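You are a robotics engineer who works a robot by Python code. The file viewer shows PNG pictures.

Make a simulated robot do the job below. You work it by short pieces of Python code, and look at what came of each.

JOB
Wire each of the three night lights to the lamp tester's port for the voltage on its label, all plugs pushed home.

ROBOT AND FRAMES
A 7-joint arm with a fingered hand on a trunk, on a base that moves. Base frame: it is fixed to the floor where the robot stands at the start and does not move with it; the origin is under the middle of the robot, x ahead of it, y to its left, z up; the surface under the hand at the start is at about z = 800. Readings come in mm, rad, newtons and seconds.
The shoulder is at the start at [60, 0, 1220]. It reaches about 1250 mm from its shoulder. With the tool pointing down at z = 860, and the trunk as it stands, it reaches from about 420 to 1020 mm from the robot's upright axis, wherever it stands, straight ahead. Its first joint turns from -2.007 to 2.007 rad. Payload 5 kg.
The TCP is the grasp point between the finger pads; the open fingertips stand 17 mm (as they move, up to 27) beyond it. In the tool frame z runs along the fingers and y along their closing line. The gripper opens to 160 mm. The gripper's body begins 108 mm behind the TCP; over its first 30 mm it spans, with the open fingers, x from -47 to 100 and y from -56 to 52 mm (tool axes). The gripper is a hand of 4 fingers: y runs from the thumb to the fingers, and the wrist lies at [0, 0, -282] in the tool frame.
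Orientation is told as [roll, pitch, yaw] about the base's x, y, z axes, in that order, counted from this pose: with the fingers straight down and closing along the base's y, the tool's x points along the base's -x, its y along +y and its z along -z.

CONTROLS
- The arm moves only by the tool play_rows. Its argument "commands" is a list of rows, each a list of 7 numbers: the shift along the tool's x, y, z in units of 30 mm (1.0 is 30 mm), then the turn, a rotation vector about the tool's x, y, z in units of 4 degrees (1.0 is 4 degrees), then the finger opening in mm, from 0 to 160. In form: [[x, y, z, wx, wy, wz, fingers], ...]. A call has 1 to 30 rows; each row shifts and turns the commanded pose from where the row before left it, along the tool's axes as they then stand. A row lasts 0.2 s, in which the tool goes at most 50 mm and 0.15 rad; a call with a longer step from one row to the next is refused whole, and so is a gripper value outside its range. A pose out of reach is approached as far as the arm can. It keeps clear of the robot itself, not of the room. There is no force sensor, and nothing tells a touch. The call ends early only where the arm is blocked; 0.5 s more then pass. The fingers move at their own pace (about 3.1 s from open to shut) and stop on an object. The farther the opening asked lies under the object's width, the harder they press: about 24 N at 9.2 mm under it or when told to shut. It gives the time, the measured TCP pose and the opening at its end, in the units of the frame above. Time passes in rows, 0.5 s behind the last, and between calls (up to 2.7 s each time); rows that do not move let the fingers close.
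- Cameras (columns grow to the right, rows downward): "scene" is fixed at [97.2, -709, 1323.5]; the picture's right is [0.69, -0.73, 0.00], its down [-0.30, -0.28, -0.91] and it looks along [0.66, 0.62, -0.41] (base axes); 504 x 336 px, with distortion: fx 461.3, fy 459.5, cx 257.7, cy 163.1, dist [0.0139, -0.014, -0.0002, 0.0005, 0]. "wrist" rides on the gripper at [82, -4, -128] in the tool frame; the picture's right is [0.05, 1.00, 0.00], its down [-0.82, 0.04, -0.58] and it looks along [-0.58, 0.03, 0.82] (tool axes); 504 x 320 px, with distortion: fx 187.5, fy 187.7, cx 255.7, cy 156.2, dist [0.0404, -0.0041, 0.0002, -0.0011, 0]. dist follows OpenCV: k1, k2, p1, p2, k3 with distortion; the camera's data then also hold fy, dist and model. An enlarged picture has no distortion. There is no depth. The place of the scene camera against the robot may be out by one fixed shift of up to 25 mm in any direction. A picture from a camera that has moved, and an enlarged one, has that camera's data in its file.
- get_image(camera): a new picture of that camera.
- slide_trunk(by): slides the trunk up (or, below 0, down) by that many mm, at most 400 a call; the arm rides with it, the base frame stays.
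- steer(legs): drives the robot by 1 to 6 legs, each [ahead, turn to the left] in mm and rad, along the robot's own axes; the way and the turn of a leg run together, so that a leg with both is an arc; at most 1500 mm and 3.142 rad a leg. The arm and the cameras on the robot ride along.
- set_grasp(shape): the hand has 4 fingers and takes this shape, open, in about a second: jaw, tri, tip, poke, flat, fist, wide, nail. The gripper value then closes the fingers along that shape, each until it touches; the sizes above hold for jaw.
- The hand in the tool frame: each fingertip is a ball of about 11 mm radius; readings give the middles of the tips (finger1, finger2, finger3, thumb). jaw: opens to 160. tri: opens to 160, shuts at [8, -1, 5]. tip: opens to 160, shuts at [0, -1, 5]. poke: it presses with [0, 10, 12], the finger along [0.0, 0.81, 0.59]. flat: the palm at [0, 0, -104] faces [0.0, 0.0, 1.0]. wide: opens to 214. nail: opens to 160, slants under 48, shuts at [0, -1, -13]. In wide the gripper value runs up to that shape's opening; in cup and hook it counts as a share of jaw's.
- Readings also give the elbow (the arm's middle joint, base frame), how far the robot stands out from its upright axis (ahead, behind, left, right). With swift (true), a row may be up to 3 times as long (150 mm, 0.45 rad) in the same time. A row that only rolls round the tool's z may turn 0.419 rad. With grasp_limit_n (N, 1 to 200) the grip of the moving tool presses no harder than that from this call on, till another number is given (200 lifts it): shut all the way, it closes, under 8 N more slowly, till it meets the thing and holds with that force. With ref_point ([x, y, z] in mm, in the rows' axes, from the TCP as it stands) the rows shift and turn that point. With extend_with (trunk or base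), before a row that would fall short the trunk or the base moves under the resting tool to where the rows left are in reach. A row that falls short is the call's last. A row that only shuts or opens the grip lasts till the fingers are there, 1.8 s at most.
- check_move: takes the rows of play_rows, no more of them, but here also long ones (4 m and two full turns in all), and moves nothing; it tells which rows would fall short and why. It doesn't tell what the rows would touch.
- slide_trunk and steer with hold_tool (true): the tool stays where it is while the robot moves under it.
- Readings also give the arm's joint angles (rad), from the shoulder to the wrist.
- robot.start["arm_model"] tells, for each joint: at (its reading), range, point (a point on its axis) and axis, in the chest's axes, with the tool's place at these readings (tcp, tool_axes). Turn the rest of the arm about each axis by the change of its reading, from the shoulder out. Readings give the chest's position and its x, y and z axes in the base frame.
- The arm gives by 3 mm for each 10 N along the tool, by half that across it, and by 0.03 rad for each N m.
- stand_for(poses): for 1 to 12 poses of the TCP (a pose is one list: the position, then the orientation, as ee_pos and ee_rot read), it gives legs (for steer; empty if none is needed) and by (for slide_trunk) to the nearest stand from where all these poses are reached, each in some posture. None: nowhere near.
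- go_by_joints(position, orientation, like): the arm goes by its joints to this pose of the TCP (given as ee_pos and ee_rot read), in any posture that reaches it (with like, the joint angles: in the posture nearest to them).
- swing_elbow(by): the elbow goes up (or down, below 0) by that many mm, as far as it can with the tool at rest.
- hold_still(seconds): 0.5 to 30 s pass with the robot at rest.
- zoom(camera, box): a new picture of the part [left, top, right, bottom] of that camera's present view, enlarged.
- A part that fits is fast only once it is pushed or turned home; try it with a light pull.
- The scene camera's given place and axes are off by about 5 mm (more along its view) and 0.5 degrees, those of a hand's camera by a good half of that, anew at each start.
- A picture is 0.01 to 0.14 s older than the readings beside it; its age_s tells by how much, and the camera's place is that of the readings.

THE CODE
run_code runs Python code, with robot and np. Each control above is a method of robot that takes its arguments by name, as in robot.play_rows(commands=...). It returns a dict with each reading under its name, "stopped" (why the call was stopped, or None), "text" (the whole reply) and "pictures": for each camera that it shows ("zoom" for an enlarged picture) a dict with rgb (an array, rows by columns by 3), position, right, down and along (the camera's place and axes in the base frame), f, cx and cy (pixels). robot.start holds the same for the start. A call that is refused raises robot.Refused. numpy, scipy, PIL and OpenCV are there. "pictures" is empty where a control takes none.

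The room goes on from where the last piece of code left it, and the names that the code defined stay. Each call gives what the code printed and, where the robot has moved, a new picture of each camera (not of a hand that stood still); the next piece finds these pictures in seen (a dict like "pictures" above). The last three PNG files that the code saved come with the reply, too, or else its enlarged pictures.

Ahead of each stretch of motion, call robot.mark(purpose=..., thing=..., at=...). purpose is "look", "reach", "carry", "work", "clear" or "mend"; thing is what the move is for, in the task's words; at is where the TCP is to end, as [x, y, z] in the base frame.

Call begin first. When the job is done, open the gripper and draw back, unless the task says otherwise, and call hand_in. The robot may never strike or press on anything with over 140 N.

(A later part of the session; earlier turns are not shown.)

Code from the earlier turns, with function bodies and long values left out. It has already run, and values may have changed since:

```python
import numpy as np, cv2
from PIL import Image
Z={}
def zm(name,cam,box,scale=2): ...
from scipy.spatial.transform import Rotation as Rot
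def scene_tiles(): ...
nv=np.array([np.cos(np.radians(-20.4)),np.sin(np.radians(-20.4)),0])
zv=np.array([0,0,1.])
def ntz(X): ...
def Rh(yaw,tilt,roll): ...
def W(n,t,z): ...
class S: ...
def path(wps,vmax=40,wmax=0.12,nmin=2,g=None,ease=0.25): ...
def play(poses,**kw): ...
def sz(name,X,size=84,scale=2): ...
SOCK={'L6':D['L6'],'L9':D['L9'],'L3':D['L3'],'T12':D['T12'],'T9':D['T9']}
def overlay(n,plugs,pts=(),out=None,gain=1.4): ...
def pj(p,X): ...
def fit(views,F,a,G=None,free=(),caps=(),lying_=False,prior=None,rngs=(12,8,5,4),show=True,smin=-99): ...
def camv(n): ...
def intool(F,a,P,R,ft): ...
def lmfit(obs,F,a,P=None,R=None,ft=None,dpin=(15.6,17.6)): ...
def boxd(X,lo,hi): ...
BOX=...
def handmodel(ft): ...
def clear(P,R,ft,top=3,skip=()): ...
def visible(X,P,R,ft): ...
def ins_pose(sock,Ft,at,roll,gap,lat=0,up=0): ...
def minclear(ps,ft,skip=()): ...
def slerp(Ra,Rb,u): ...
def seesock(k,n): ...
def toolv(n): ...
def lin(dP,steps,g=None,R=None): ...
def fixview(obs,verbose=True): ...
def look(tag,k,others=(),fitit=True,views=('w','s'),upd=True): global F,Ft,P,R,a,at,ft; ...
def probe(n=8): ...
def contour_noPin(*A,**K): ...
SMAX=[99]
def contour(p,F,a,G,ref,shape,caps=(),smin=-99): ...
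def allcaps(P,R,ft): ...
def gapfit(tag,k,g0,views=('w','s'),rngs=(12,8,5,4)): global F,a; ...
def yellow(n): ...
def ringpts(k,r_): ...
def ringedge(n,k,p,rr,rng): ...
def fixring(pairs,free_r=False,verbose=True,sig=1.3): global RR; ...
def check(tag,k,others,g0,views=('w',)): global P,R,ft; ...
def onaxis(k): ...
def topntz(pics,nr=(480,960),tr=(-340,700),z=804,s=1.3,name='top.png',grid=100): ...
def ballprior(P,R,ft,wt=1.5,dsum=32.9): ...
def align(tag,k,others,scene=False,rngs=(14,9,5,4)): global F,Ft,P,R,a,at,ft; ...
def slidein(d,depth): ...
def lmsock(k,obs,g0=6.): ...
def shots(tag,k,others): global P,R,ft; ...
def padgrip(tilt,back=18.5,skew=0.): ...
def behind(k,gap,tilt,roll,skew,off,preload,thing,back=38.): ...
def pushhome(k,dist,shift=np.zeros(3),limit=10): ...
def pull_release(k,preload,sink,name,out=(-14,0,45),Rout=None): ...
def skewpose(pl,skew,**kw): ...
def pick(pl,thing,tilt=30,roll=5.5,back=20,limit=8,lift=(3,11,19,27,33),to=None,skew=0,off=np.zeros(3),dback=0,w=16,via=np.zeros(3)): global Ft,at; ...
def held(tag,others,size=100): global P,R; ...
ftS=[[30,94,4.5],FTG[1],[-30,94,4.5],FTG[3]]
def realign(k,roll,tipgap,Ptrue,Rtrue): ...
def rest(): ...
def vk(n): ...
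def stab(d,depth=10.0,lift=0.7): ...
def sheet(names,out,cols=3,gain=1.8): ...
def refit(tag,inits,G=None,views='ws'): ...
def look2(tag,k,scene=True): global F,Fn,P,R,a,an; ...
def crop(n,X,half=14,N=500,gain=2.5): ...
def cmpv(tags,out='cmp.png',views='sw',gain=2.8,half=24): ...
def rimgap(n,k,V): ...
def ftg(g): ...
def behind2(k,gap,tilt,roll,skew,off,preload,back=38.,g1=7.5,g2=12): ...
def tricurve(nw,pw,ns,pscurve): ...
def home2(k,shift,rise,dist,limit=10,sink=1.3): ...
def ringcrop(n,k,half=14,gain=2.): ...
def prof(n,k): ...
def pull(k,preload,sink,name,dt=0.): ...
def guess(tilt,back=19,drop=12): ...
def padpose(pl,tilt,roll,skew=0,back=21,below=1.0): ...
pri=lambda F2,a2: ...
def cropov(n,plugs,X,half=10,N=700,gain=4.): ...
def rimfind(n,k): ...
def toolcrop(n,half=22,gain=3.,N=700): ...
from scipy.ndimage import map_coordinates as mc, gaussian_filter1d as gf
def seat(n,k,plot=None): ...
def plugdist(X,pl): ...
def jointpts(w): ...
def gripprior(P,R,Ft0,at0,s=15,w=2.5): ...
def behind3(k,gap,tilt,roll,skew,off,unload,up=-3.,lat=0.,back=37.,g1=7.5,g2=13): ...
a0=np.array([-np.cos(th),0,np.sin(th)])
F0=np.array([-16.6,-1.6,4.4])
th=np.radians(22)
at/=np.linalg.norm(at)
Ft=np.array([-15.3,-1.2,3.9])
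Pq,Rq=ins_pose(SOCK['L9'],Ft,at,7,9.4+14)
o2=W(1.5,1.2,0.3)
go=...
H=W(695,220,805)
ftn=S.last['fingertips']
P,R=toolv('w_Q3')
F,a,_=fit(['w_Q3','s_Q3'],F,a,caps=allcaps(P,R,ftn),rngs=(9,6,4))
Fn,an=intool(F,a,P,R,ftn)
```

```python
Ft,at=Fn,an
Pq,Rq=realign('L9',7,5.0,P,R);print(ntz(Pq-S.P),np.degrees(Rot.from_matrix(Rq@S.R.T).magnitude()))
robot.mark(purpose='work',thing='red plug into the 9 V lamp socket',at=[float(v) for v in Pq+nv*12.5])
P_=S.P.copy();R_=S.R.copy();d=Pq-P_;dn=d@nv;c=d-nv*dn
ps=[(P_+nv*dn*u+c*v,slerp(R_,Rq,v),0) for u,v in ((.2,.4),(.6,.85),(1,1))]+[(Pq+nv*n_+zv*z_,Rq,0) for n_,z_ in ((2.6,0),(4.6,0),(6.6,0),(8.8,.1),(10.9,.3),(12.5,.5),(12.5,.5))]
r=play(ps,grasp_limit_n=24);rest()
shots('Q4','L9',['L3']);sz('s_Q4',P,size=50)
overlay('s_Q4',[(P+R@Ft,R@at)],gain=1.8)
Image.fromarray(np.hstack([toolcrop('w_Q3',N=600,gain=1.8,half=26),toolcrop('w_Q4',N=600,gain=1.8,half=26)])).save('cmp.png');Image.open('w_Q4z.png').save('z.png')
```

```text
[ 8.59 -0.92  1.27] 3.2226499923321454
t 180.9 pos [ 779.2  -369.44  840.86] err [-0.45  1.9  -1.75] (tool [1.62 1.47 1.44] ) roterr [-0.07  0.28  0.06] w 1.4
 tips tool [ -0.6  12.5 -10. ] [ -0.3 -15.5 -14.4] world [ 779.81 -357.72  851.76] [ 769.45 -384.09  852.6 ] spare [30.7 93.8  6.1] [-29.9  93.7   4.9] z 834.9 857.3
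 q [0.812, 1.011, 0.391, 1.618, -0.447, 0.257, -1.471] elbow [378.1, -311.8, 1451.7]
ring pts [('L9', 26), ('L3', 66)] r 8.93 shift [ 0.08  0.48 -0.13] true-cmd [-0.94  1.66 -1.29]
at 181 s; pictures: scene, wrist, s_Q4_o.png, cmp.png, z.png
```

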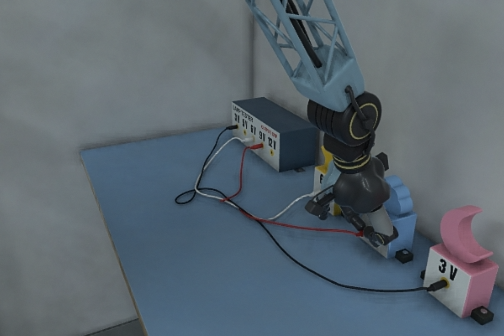

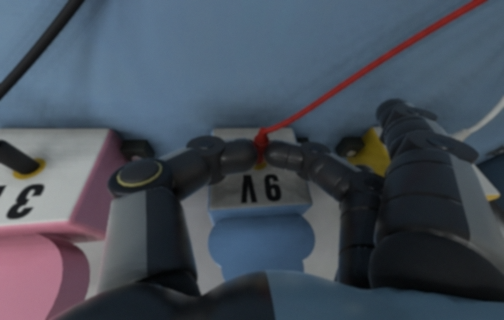

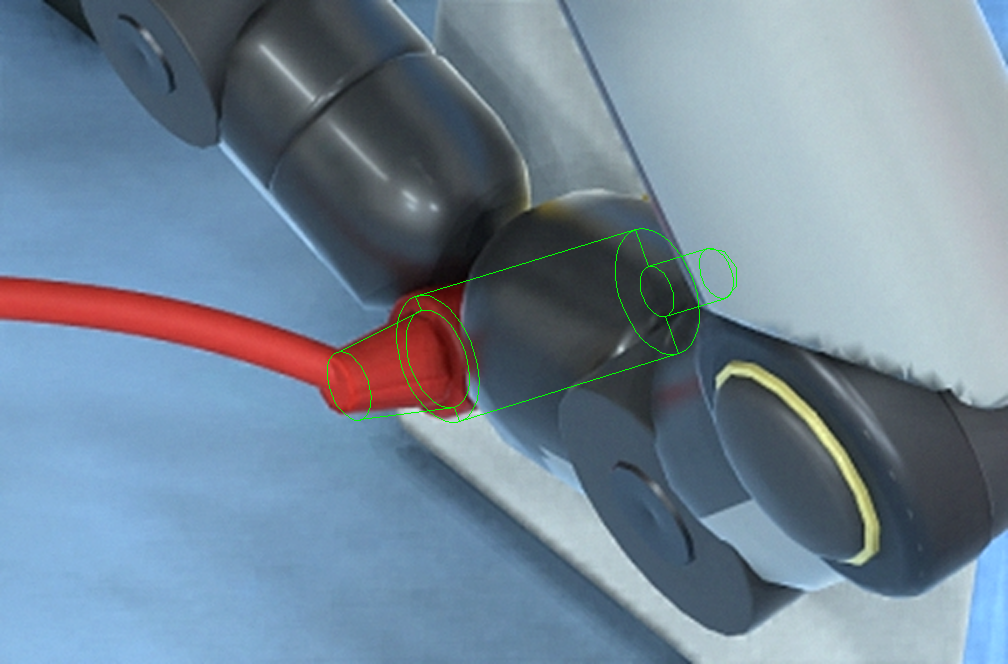

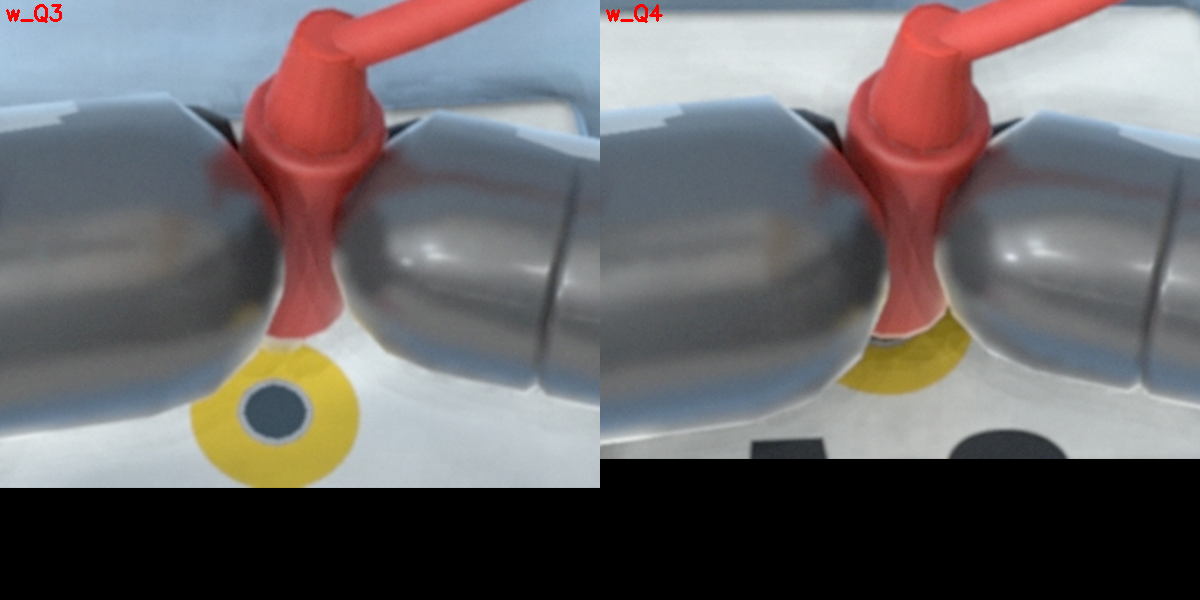

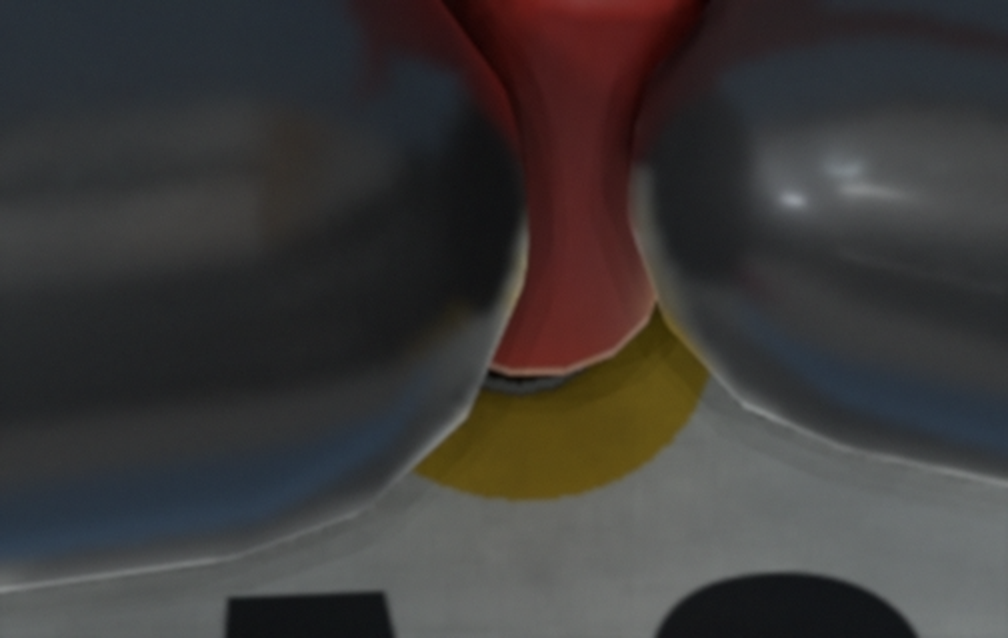

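```python
g0=rimgap('w_Q4z','L9',376);print(g0)
off=W(1.1,1.6,-0.2)
ps=behind3('L9',g0,25,10,4,off,W(-2.0,0,-1.0),up=-3.0,lat=1.2,back=37.5,g1=7,g2=12.5);pe,Re,_=ps[-1]
cl=[clear(p+off,R_,ftg(g),1)[0] for p,R_,g in ps[1:]];print(cl,[g for p,R_,g in ps],'\n   home',clear(pe+off+nv*7+zv*3,Re,ftS,3))
if min(cl)[0]>1 and g0<5.3:
    robot.mark(purpose='work',thing='pads behind the red plug at the 9 V lamp',at=[float(v) for v in pe])
    r=play(ps);rest()
    shots('Q5','L9',['L6']);sz('s_Q5',SOCK['L9']-nv*25,size=50)
    overlay('w_Q5',[(SOCK['L9']-nv*g0,nv)],gain=1.8);Image.open('w_Q5z.png').save('z.png')
```

```text
4.5
[(1.0, 'front', 'L6'), (1.0, 'front', 'L6'), (1.6, 'front', 'L6'), (2.4, 'front', 'L6'), (7.1, 'front', 'L6'), (9.5, 'front', 'L6'), (10.1, 'front', 'L6')] [0, 7, 7, 7, 12.5, 12.5, 12.5, 12.5] 
   home [(18.8, 'rear', 'table'), (20.3, 'thumb', 'L9'), (20.9, 'front', 'L6')]
at 181 s; pictures: none, as the robot has not moved
```

```python
ps=[(p,R_,6.2 if g==7 else g) for p,R_,g in ps]
robot.mark(purpose='work',thing='pads behind the red plug at the 9 V lamp',at=[float(v) for v in pe])
r=play(ps);rest()
shots('Q5','L9',['L6']);sz('s_Q5',SOCK['L9']-nv*25,size=50)
overlay('w_Q5',[(SOCK['L9']-nv*g0,nv)],gain=1.8);Image.open('w_Q5z.png').save('z.png')
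```

```text
t 182.9 pos [ 765.75 -362.6   829.22] err [ 2.   -0.42  0.13] (tool [-1.88  0.2   0.79] ) roterr [-0.09  0.01  0.35] w 12.7
 tips tool [ -0.6  17.3 -12.4] [ -0.1 -18.7 -13.4] world [ 765.61 -346.78  843.47] [ 754.27 -380.52  837.96] spare [ 29.7 123.1 -14.1] [-30.  124.5 -14.3] z 850.3 876.1
 q [0.888, 1.028, 0.442, 1.698, -0.461, 0.115, -1.501] elbow [355.6, -336.6, 1444.6]
ring pts [('L9', 66), ('L6', 63)] r 8.93 shift [0.08 0.61 1.45] true-cmd [ 3.38  0.98 -0.02]
at 185 s; pictures: scene, wrist, s_Q5.png, w_Q5_o.png, z.png
```

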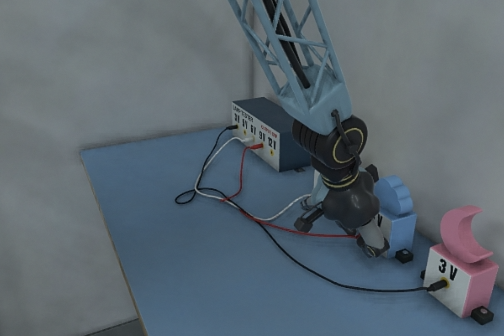

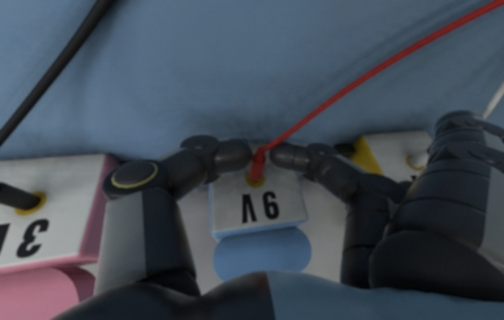

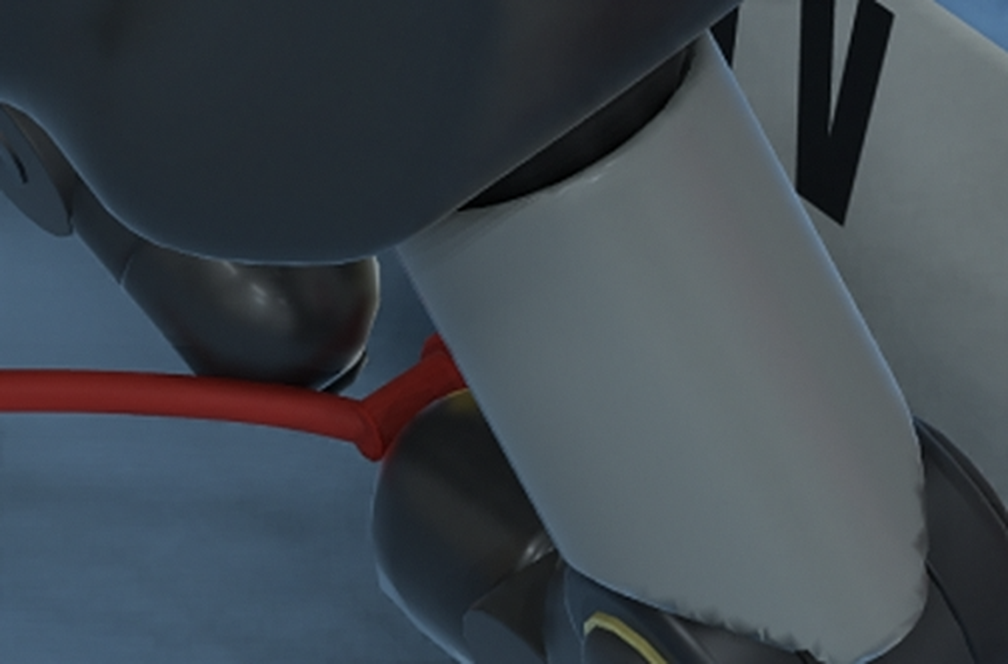

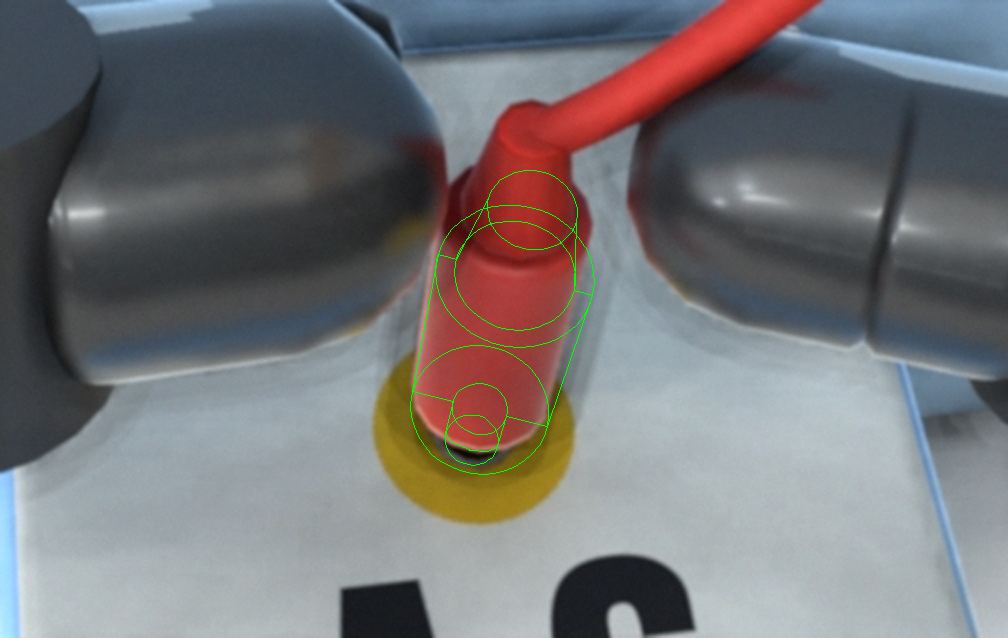

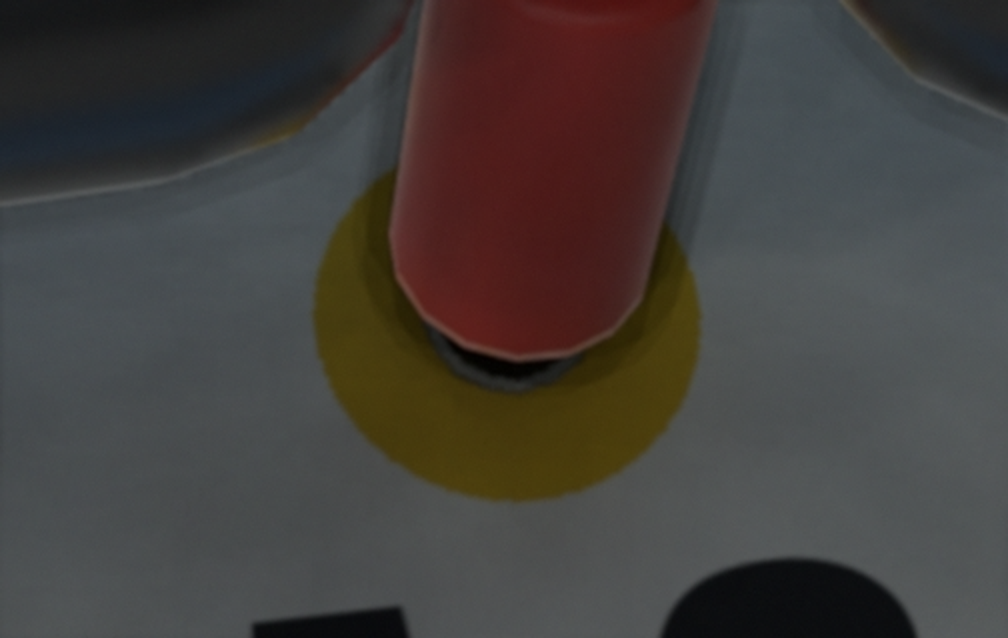

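```python
F,a=lmsock('L9',[('w_Q5','boot',532,128),('w_Q5z','rim',520,360),('s_Q5','boot',368,430)])
P,R=toolv('w_Q5');be=ntz(F-a*36-SOCK['L9']);mid=ntz(P+R@np.array([0.2,-0.8,-12.8])-SOCK['L9']);print('boot end',be,'pad mid',mid)
shift=np.array([be[0]+0.3-mid[0],be[1]-0.2-mid[1],be[2]+1.2-mid[2]]);rise=np.array([0,-be[1]-0.1,-be[2]-1.2+0.6]);dist=-35.0-(be[0]+.3)+6.0
print(shift,rise,dist)
if np.abs(shift).max()<5 and 8<dist<12.5:
    r=home2('L9',W(*shift),W(*rise),dist,limit=18,sink=2.0);rest()
    shots('Q6','L9',['L6']);sz('s_Q6',SOCK['L9']-nv*12,size=44)
    overlay('w_Q6',[(SOCK['L9'],nv)],gain=1.8);Image.open('w_Q6z.png').save('z.png')
    print('pad mid',ntz(P+R@np.array([0.2,-0.8,-12.8])-SOCK['L9']))
```

```text
gap 4.83 yaw -1.5 pitch 8.6 off [ 0.01 -0.17] res [ 0.5  1.1  0.4 -0.8  1.8  0.  -0.7 -0.1  0.3]
boot end [-40.36   1.09  -6.24] pad mid [-39.68   0.33  -2.96]
[-0.38  0.57 -2.09] [ 0.   -1.19  5.64] 11.059668057536925
t 188.4 pos [ 770.34 -364.56  831.53] err [-3.2   1.93 -3.12] (tool [4.65 0.33 1.38] ) roterr [0.14 0.29 0.27] w 0.3
 tips tool [  0.8   9.1 -12.5] [  0.4 -14.  -14.5] world [ 766.67 -356.03  843.91] [ 759.34 -377.93  841.84] spare [30.1 94.9  3.4] [-29.7  94.3   4.6] z 832.4 856.3
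 q [0.89, 1.03, 0.449, 1.682, -0.461, 0.136, -1.501] elbow [353.6, -335.3, 1441.7]
ring pts [('L9', 56), ('L6', 0)] r 8.93 shift [0.07 0.83 0.79] true-cmd [-2.57  0.81 -2.75]
pad mid [-34.91  -0.44   0.  ]
at 188 s; pictures: scene, wrist, s_Q6.png, w_Q6_o.png, z.png
```

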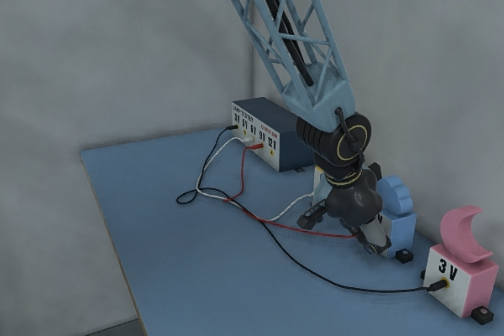

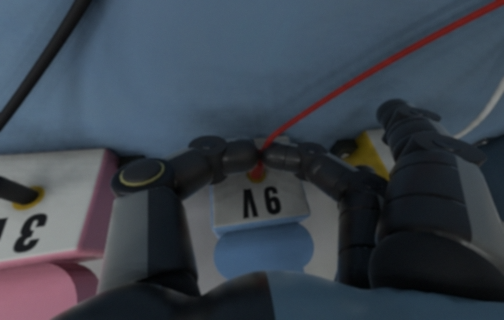

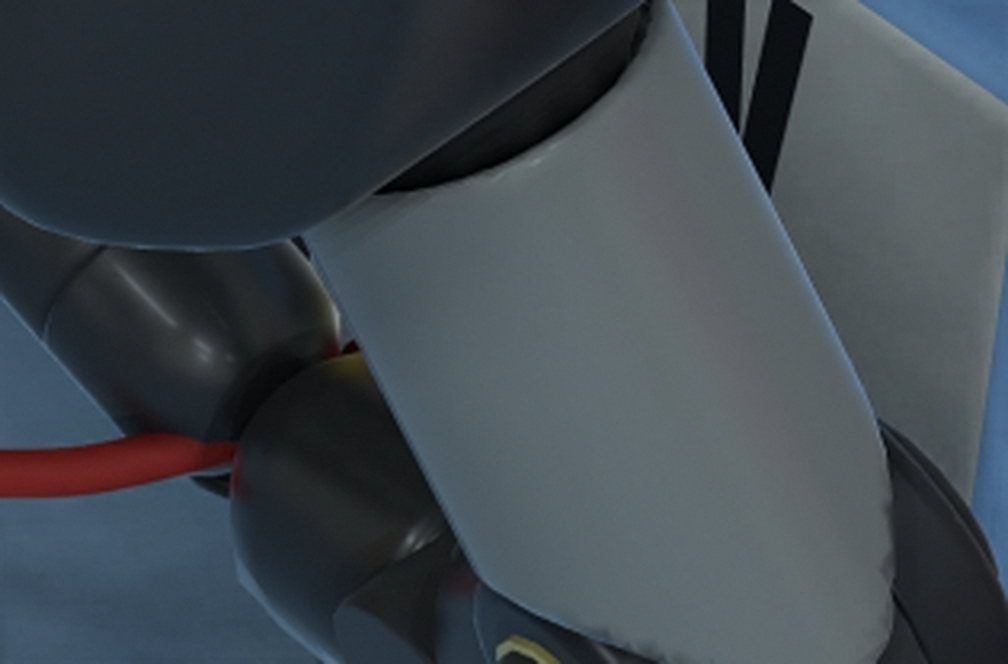

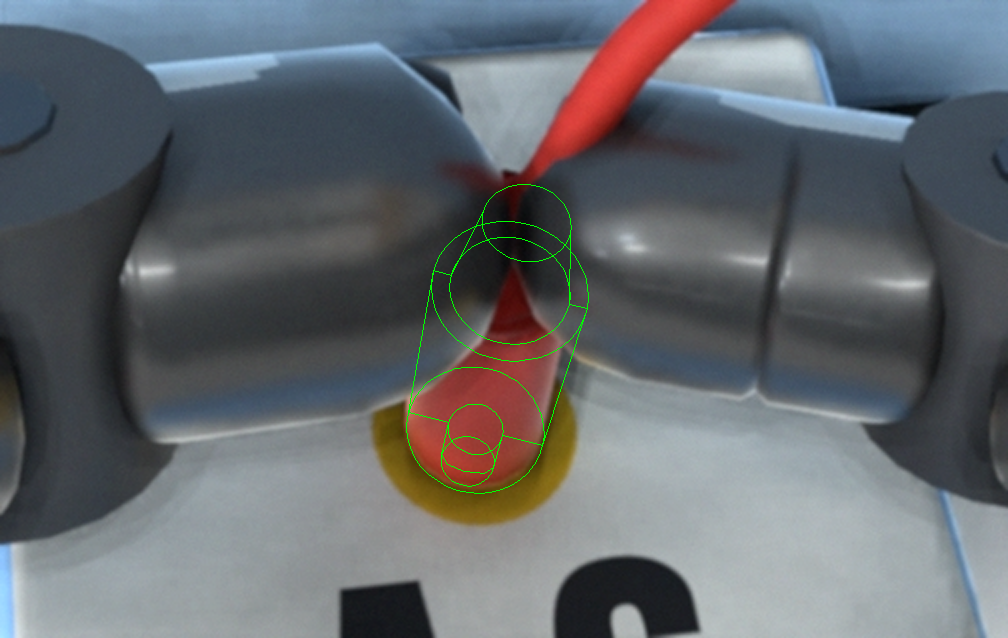

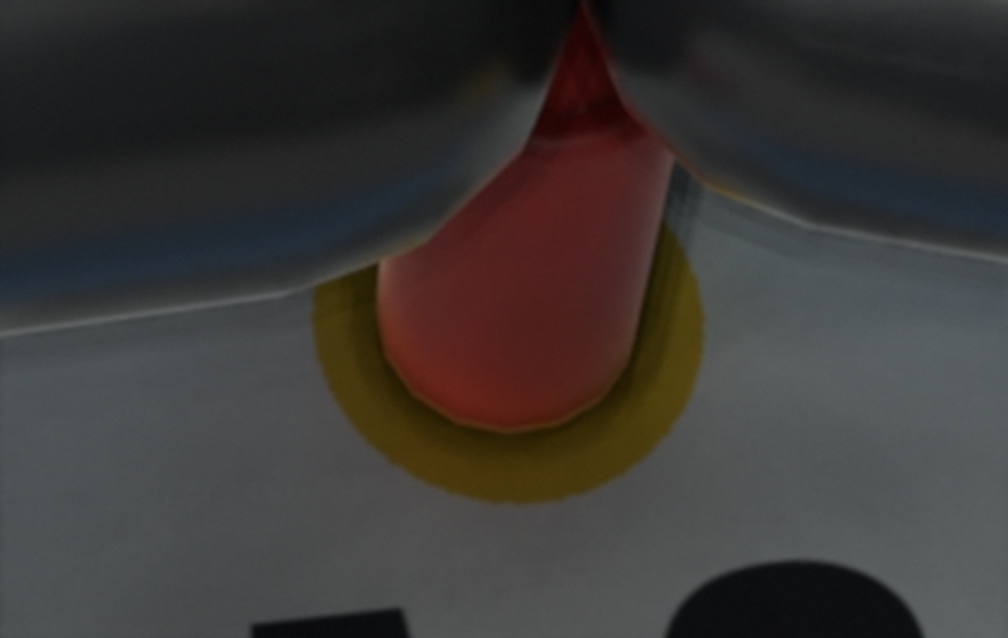

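```python
P_=S.P.copy()
r=play([(P_+W(.9,.1,.6),S.R,0),(P_+W(1.8,.2,1.2),S.R,0),(P_+W(1.8,.2,1.2),S.R,0)]);rest()
shots('Q7','L9',[])
Image.fromarray(np.hstack([ringcrop(n,k,gain=2.2) for n,k in (('w_Q6z','L9'),('w_Q7z','L9'),('w_R9z','T9'))])).save('cmp.png')
print('pad mid',ntz(P+R@np.array([0.2,-0.8,-12.8])-SOCK['L9']))
```

```text
t 189.1 pos [ 770.3  -365.51  833.02] err [-5.    1.42 -2.82] (tool [ 5.87 -0.61  0.3 ] ) roterr [0.1  0.48 0.32] w 0.2
 tips tool [  0.8   9.1 -12.5] [  0.4 -14.  -14.5] world [ 766.66 -356.98  845.42] [ 759.34 -378.89  843.38] spare [30.1 94.9  3.4] [-29.7  94.3   4.6] z 833.8 857.6
 q [0.89, 1.03, 0.45, 1.679, -0.459, 0.143, -1.499] elbow [354.6, -336.4, 1443.6]
ring pts [('L9', 53)] r 8.93 shift [1.36 0.34 1.  ] true-cmd [-4.28  1.08 -2.78]
pad mid [-34.78   0.04   1.19]
at 189 s; pictures: scene, wrist, w_Q7.png, w_Q7z.png, cmp.png
```

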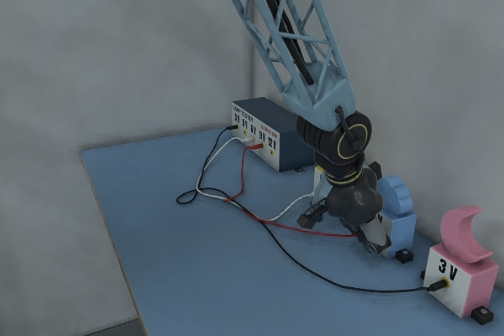

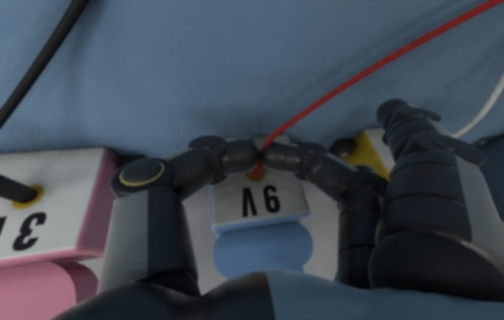

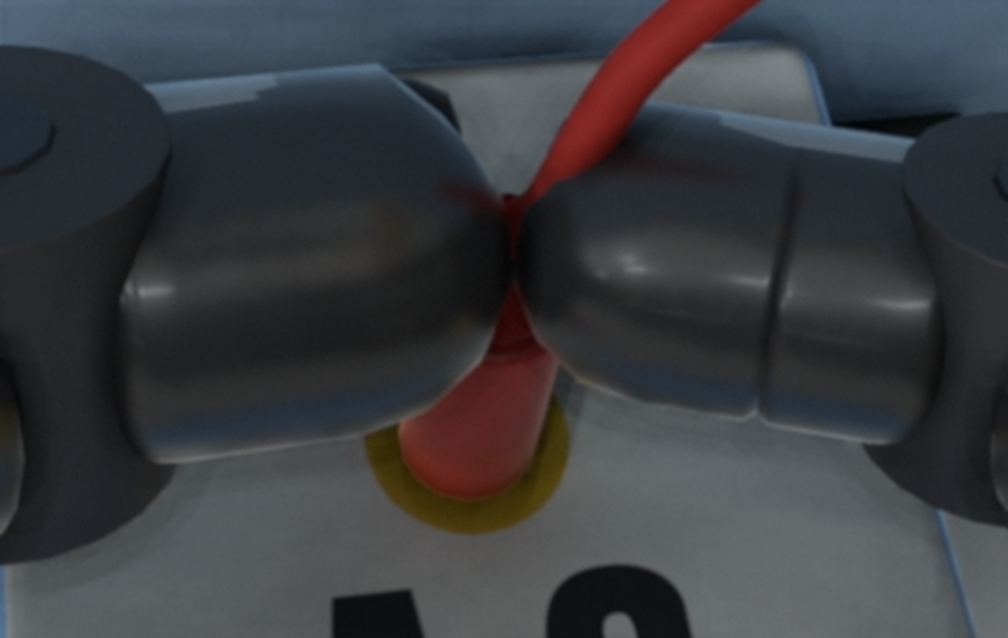

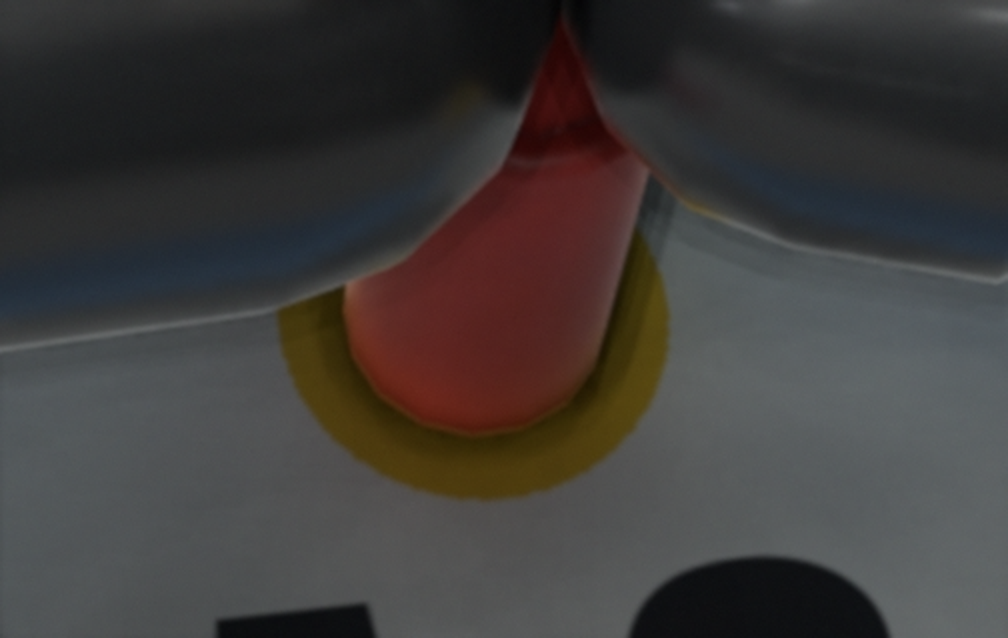

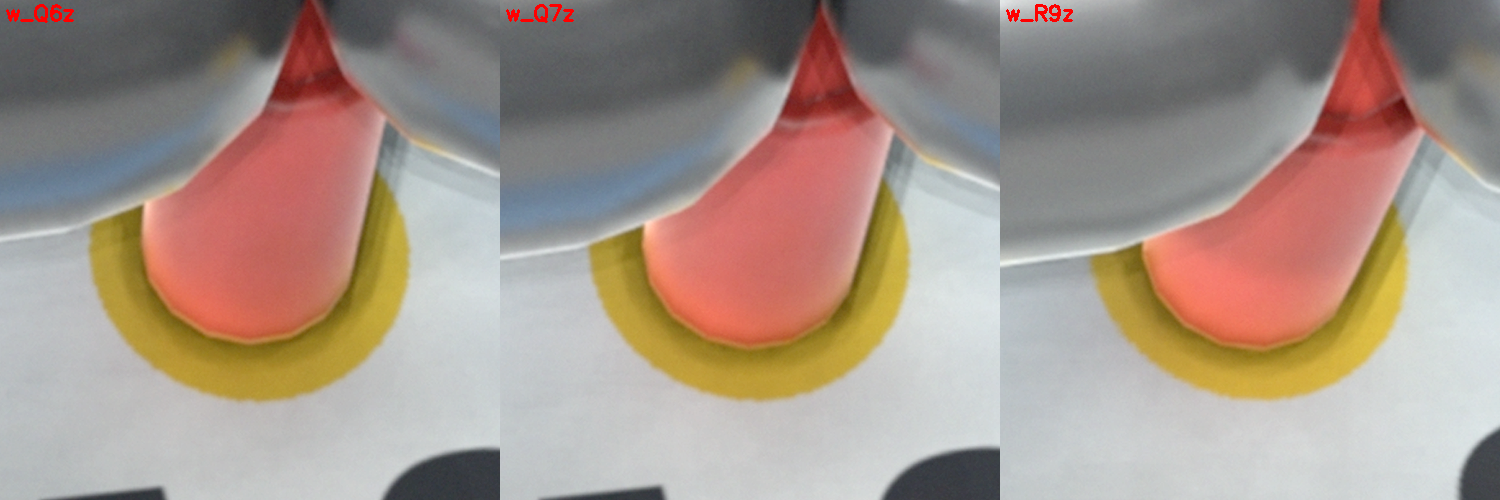

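```python
BOX['plugL9']=([843,-82,837],[880,-69.5,849])
r=pull('L9',7.2,3.2,'red plug in the 9 V lamp');rest()
shots('Q8','L9',[])
for k in ('T3','T6','T9'): sz('s_e'+k,SOCK[k]-nv*12,size=44)
Pa=S.P.copy();Ra=S.R.copy();sk=(('thumb','plugL9'),('finger','plugL9'))
ps=[(Pa+nv*1.0,Ra,12),(Pa+nv*2.0,Ra,12),(Pa+W(3,0,5),Ra,12.5),(Pa+W(2.5,0,15),Ra,13),(Pa+W(-1,0,27),Ra,14)];S.P=ps[-1][0]
Pe=W(750,-95,1010)
ps+=path([(Pa+W(-22,-3,62),Ra),(Pe,Rh(-18,15,4))],vmax=30,wmax=0.1,g=lambda u:14+56*max(0,u-.15)/.85,ease=0.2);S.P=Pa
cl=[clear(p+W(2.5,1,0),R_,ftg(g),1,sk)[0] for p,R_,g in ps];print(cl)
if min(cl)[0]>2:
    robot.mark(purpose='clear',thing='red plug in the 9 V lamp; hand back',at=[float(v) for v in Pe]);r=play(ps);rest()
    for k in ('L6','L9','L3','T3','T6','T9'): sz('s_f'+k,SOCK[k]-nv*12,size=44)
    Image.fromarray(np.vstack([np.hstack([crop('s_f'+k,SOCK[k]-nv*10,half=24,gain=1.7,N=500) for k in ks]) for ks in (('T3','T6','T9'),('L3','L6','L9'))])).save('cmp.png')
    topntz(scene_tiles());zm('s_all','scene',[160,80,504,309])
```

```text
t 190.8 pos [ 768.91 -362.98  832.85] err [2.61 0.6  0.21] (tool [-2.08  1.36  1.02] ) roterr [-0.02  0.12  0.36] w 0.7
 tips tool [ -0.6  11.7 -11. ] [  0.3 -14.8 -12.6] world [ 767.8  -352.42  844.91] [ 758.61 -377.09  841.38] spare [ 30.  103.4   1.6] [-30.  103.2   1.2] z 836.6 862.3
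 q [0.892, 1.025, 0.447, 1.691, -0.463, 0.126, -1.499] elbow [358.0, -336.5, 1450.2]
ring pts [('L9', 55)] r 8.93 shift [-0.31  1.01  1.38] true-cmd [3.98 1.29 0.4 ]
[(5.7, 'front', 'L6'), (4.9, 'front', 'L6'), (4.0, 'front', 'L6'), (6.6, 'front', 'L6'), (17.3, 'front', 'L6'), (25.9, 'front', 'L6'), (41.8, 'front', 'L6fig'), (61.2, 'front', 'L6top'), (79.4, 'front', 'L6top'), (99.5, 'front', 'L6top'), (120.2, 'front', 'L6top'), (138.6, 'front', 'L6top'), (145.0, 'front', 'L6top')]
t 194.5 pos [ 672.12 -350.74 1008.52] err [ 2.27 -0.27 -1.48] (tool [-1.78  0.34  2.04] ) roterr [-0.19 -0.06  0.2 ] w 52.9
 tips tool [ 0.4 37.9 -5.5] [  0.  -38.9  -8.5] world [ 681.84 -314.51 1016.25] [ 657.98 -387.54 1014.1 ] spare [ 29.9 123.8 -14.7] [-29.9 121.8 -12.6] z 1023.2 1036.6
 q [0.988, 0.661, 0.545, 1.869, -0.422, 0.476, -1.475] elbow [262.1, -266.3, 1591.0]
at 195 s; pictures: scene, wrist, cmp.png, top.png, s_all.png
```

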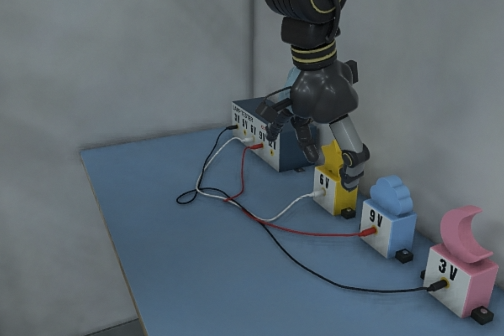

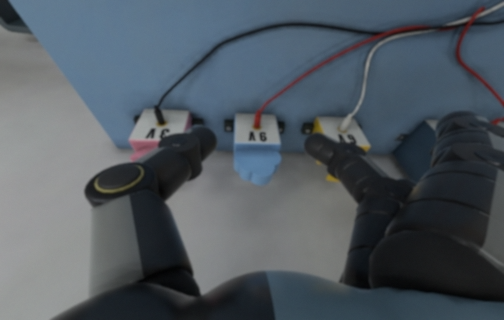

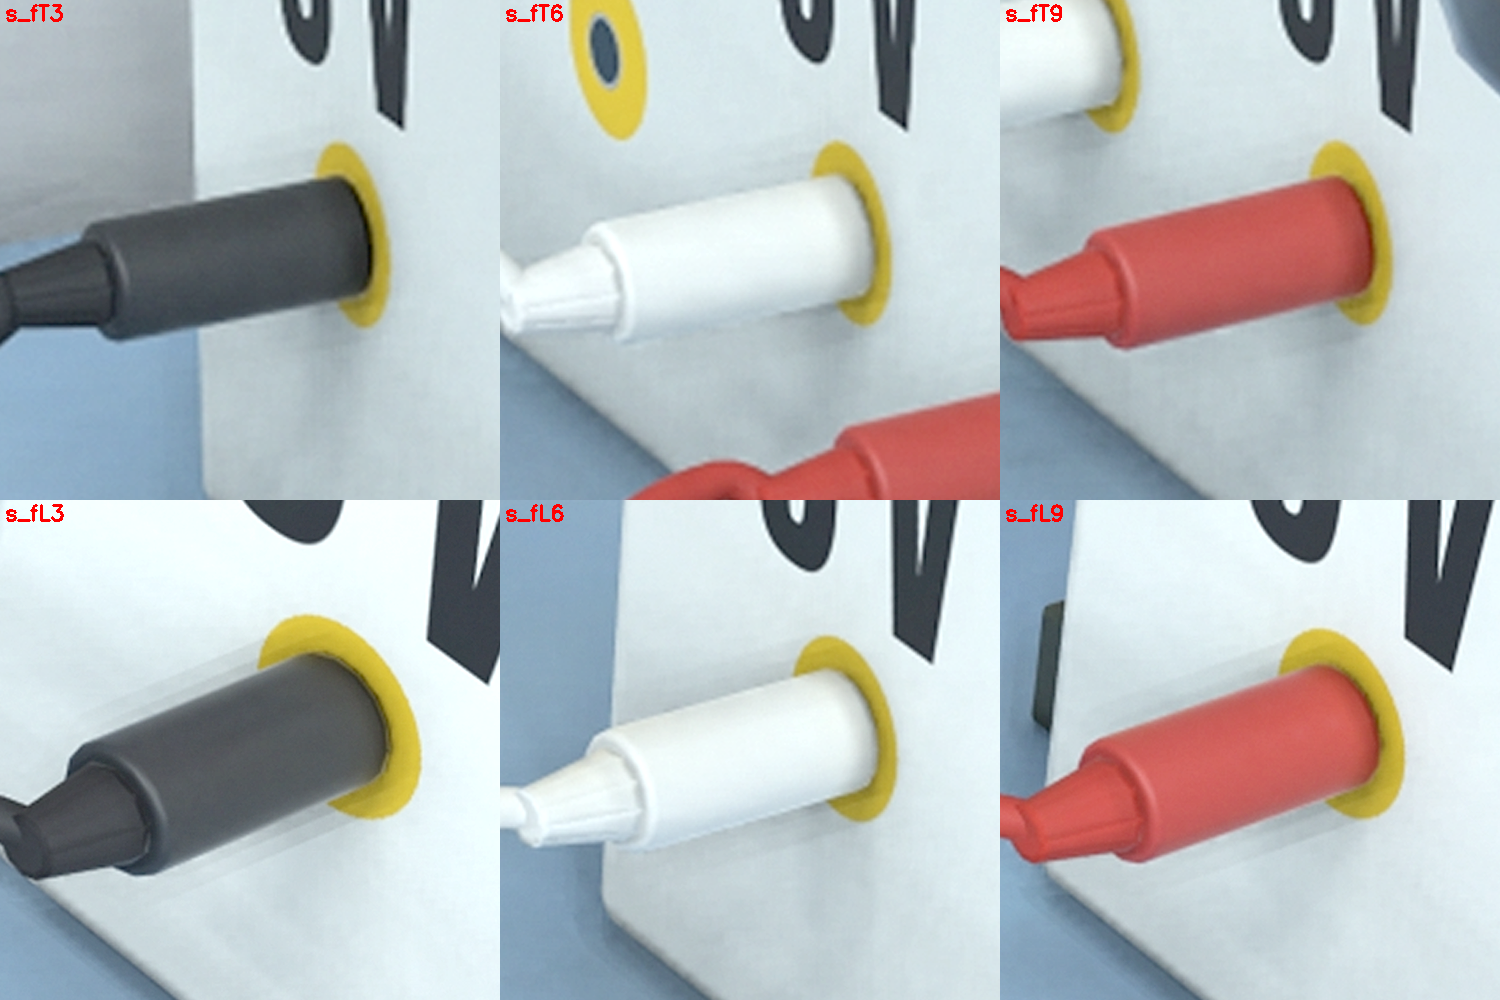

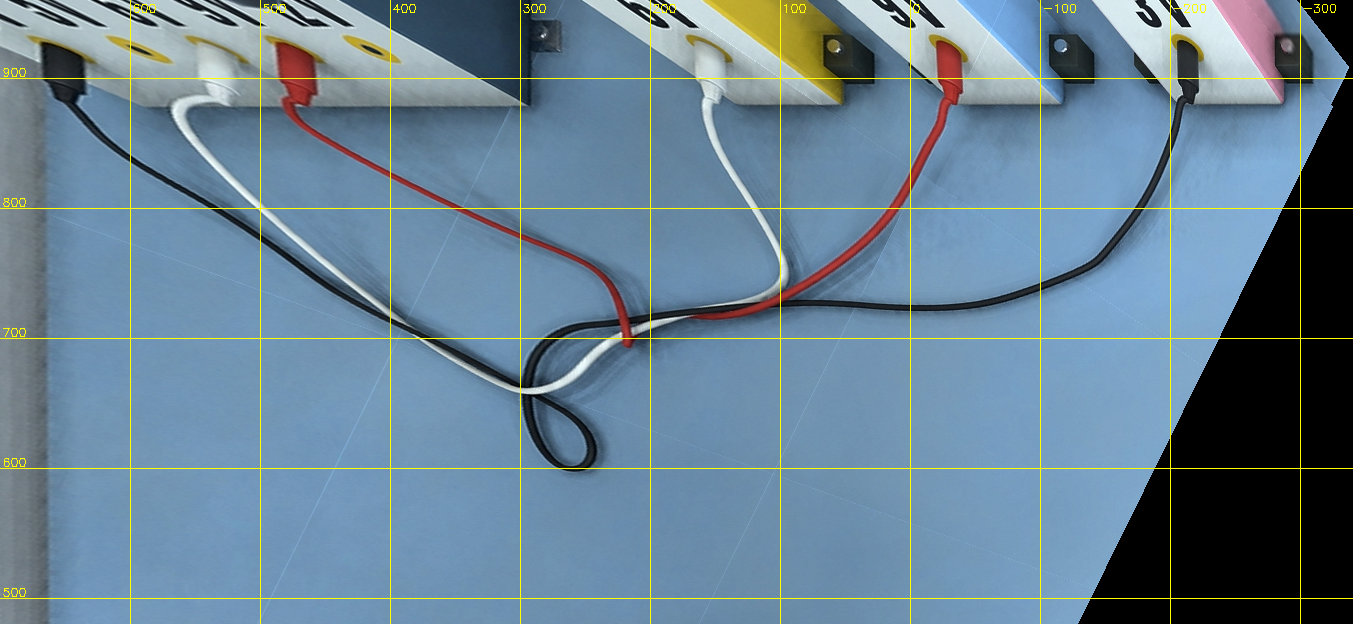

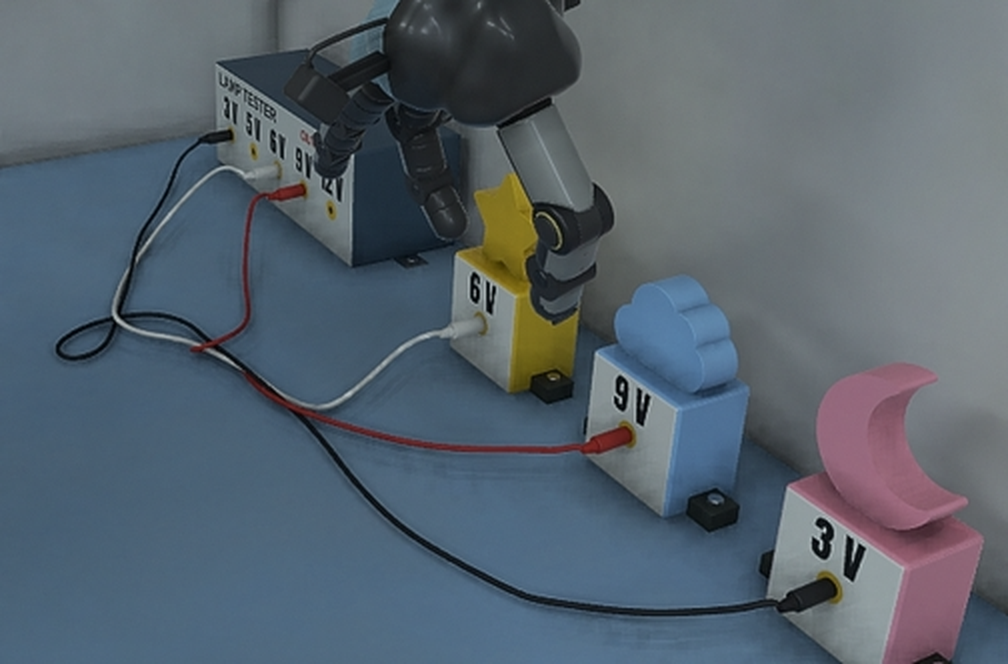

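```python
def seat2(n,k):
    p=camv(n);im=cv2.resize(Z[n]['rgb'],None,fx=2,fy=2,interpolation=cv2.INTER_CUBIC).astype(float);d=p['position']-SOCK[k];up=d-nv*(d@nv);up/=np.linalg.norm(up);sd=np.cross(nv,up)
    be=np.arcsin(-(d@nv)/np.linalg.norm(d));rr=np.arange(-3,14,.02)
    c=np.mean([[mc(im[...,i],pj(p,SOCK[k]+rr[:,None]*up+sd*s_)[:,::-1].T,order=1) for i in range(3)] for s_ in np.linspace(-1.2,1.2,9)],0)
    y=c[1]-c[2];m=np.argmax(gf(y,10));lo,hi=np.median(y[:60]),np.median(y[-60:])
    w=rr[m+np.argmax(y[m:]<(y[m]+hi)/2)]-rr[m-np.argmax(y[m::-1]<(y[m]+lo)/2)]
    return round((w-3.53)*np.tan(be),2)
print({k:seat2('s_f'+k,k) for k in ('T3','T6','T9','L3','L6','L9')})
zm('s_testerend','scene',[215,95,299,151])
```

```text
{'T3': np.float64(0.17), 'T6': np.float64(0.08), 'T9': np.float64(0.08), 'L3': np.float64(-0.2), 'L6': np.float64(-0.26), 'L9': np.float64(-0.19)}
at 195 s; pictures: s_testerend.png
```

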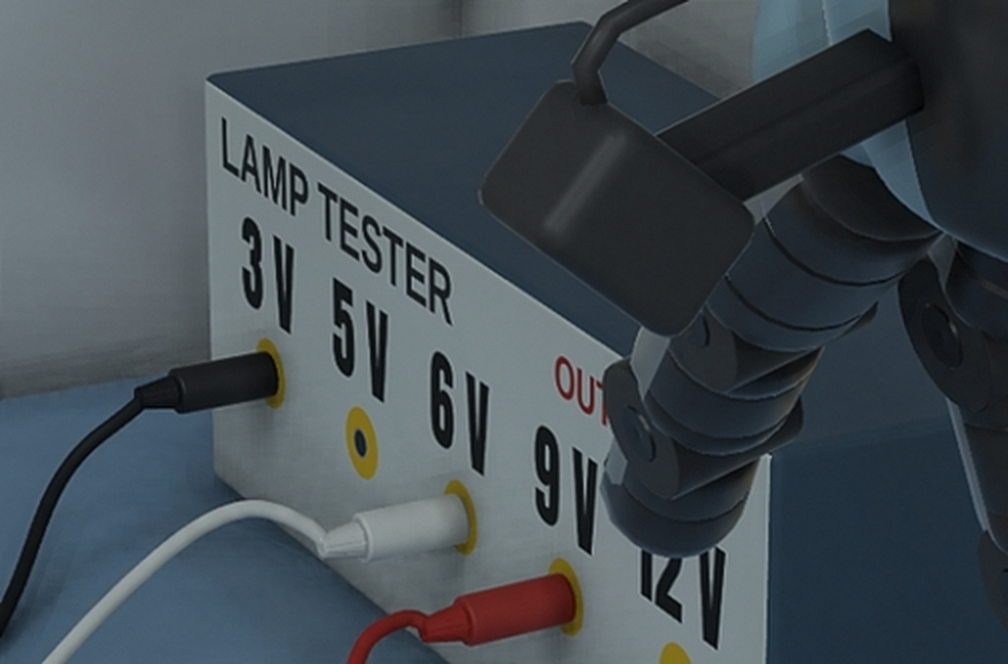

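Request:
hand_in()

```text
Handed in.
```

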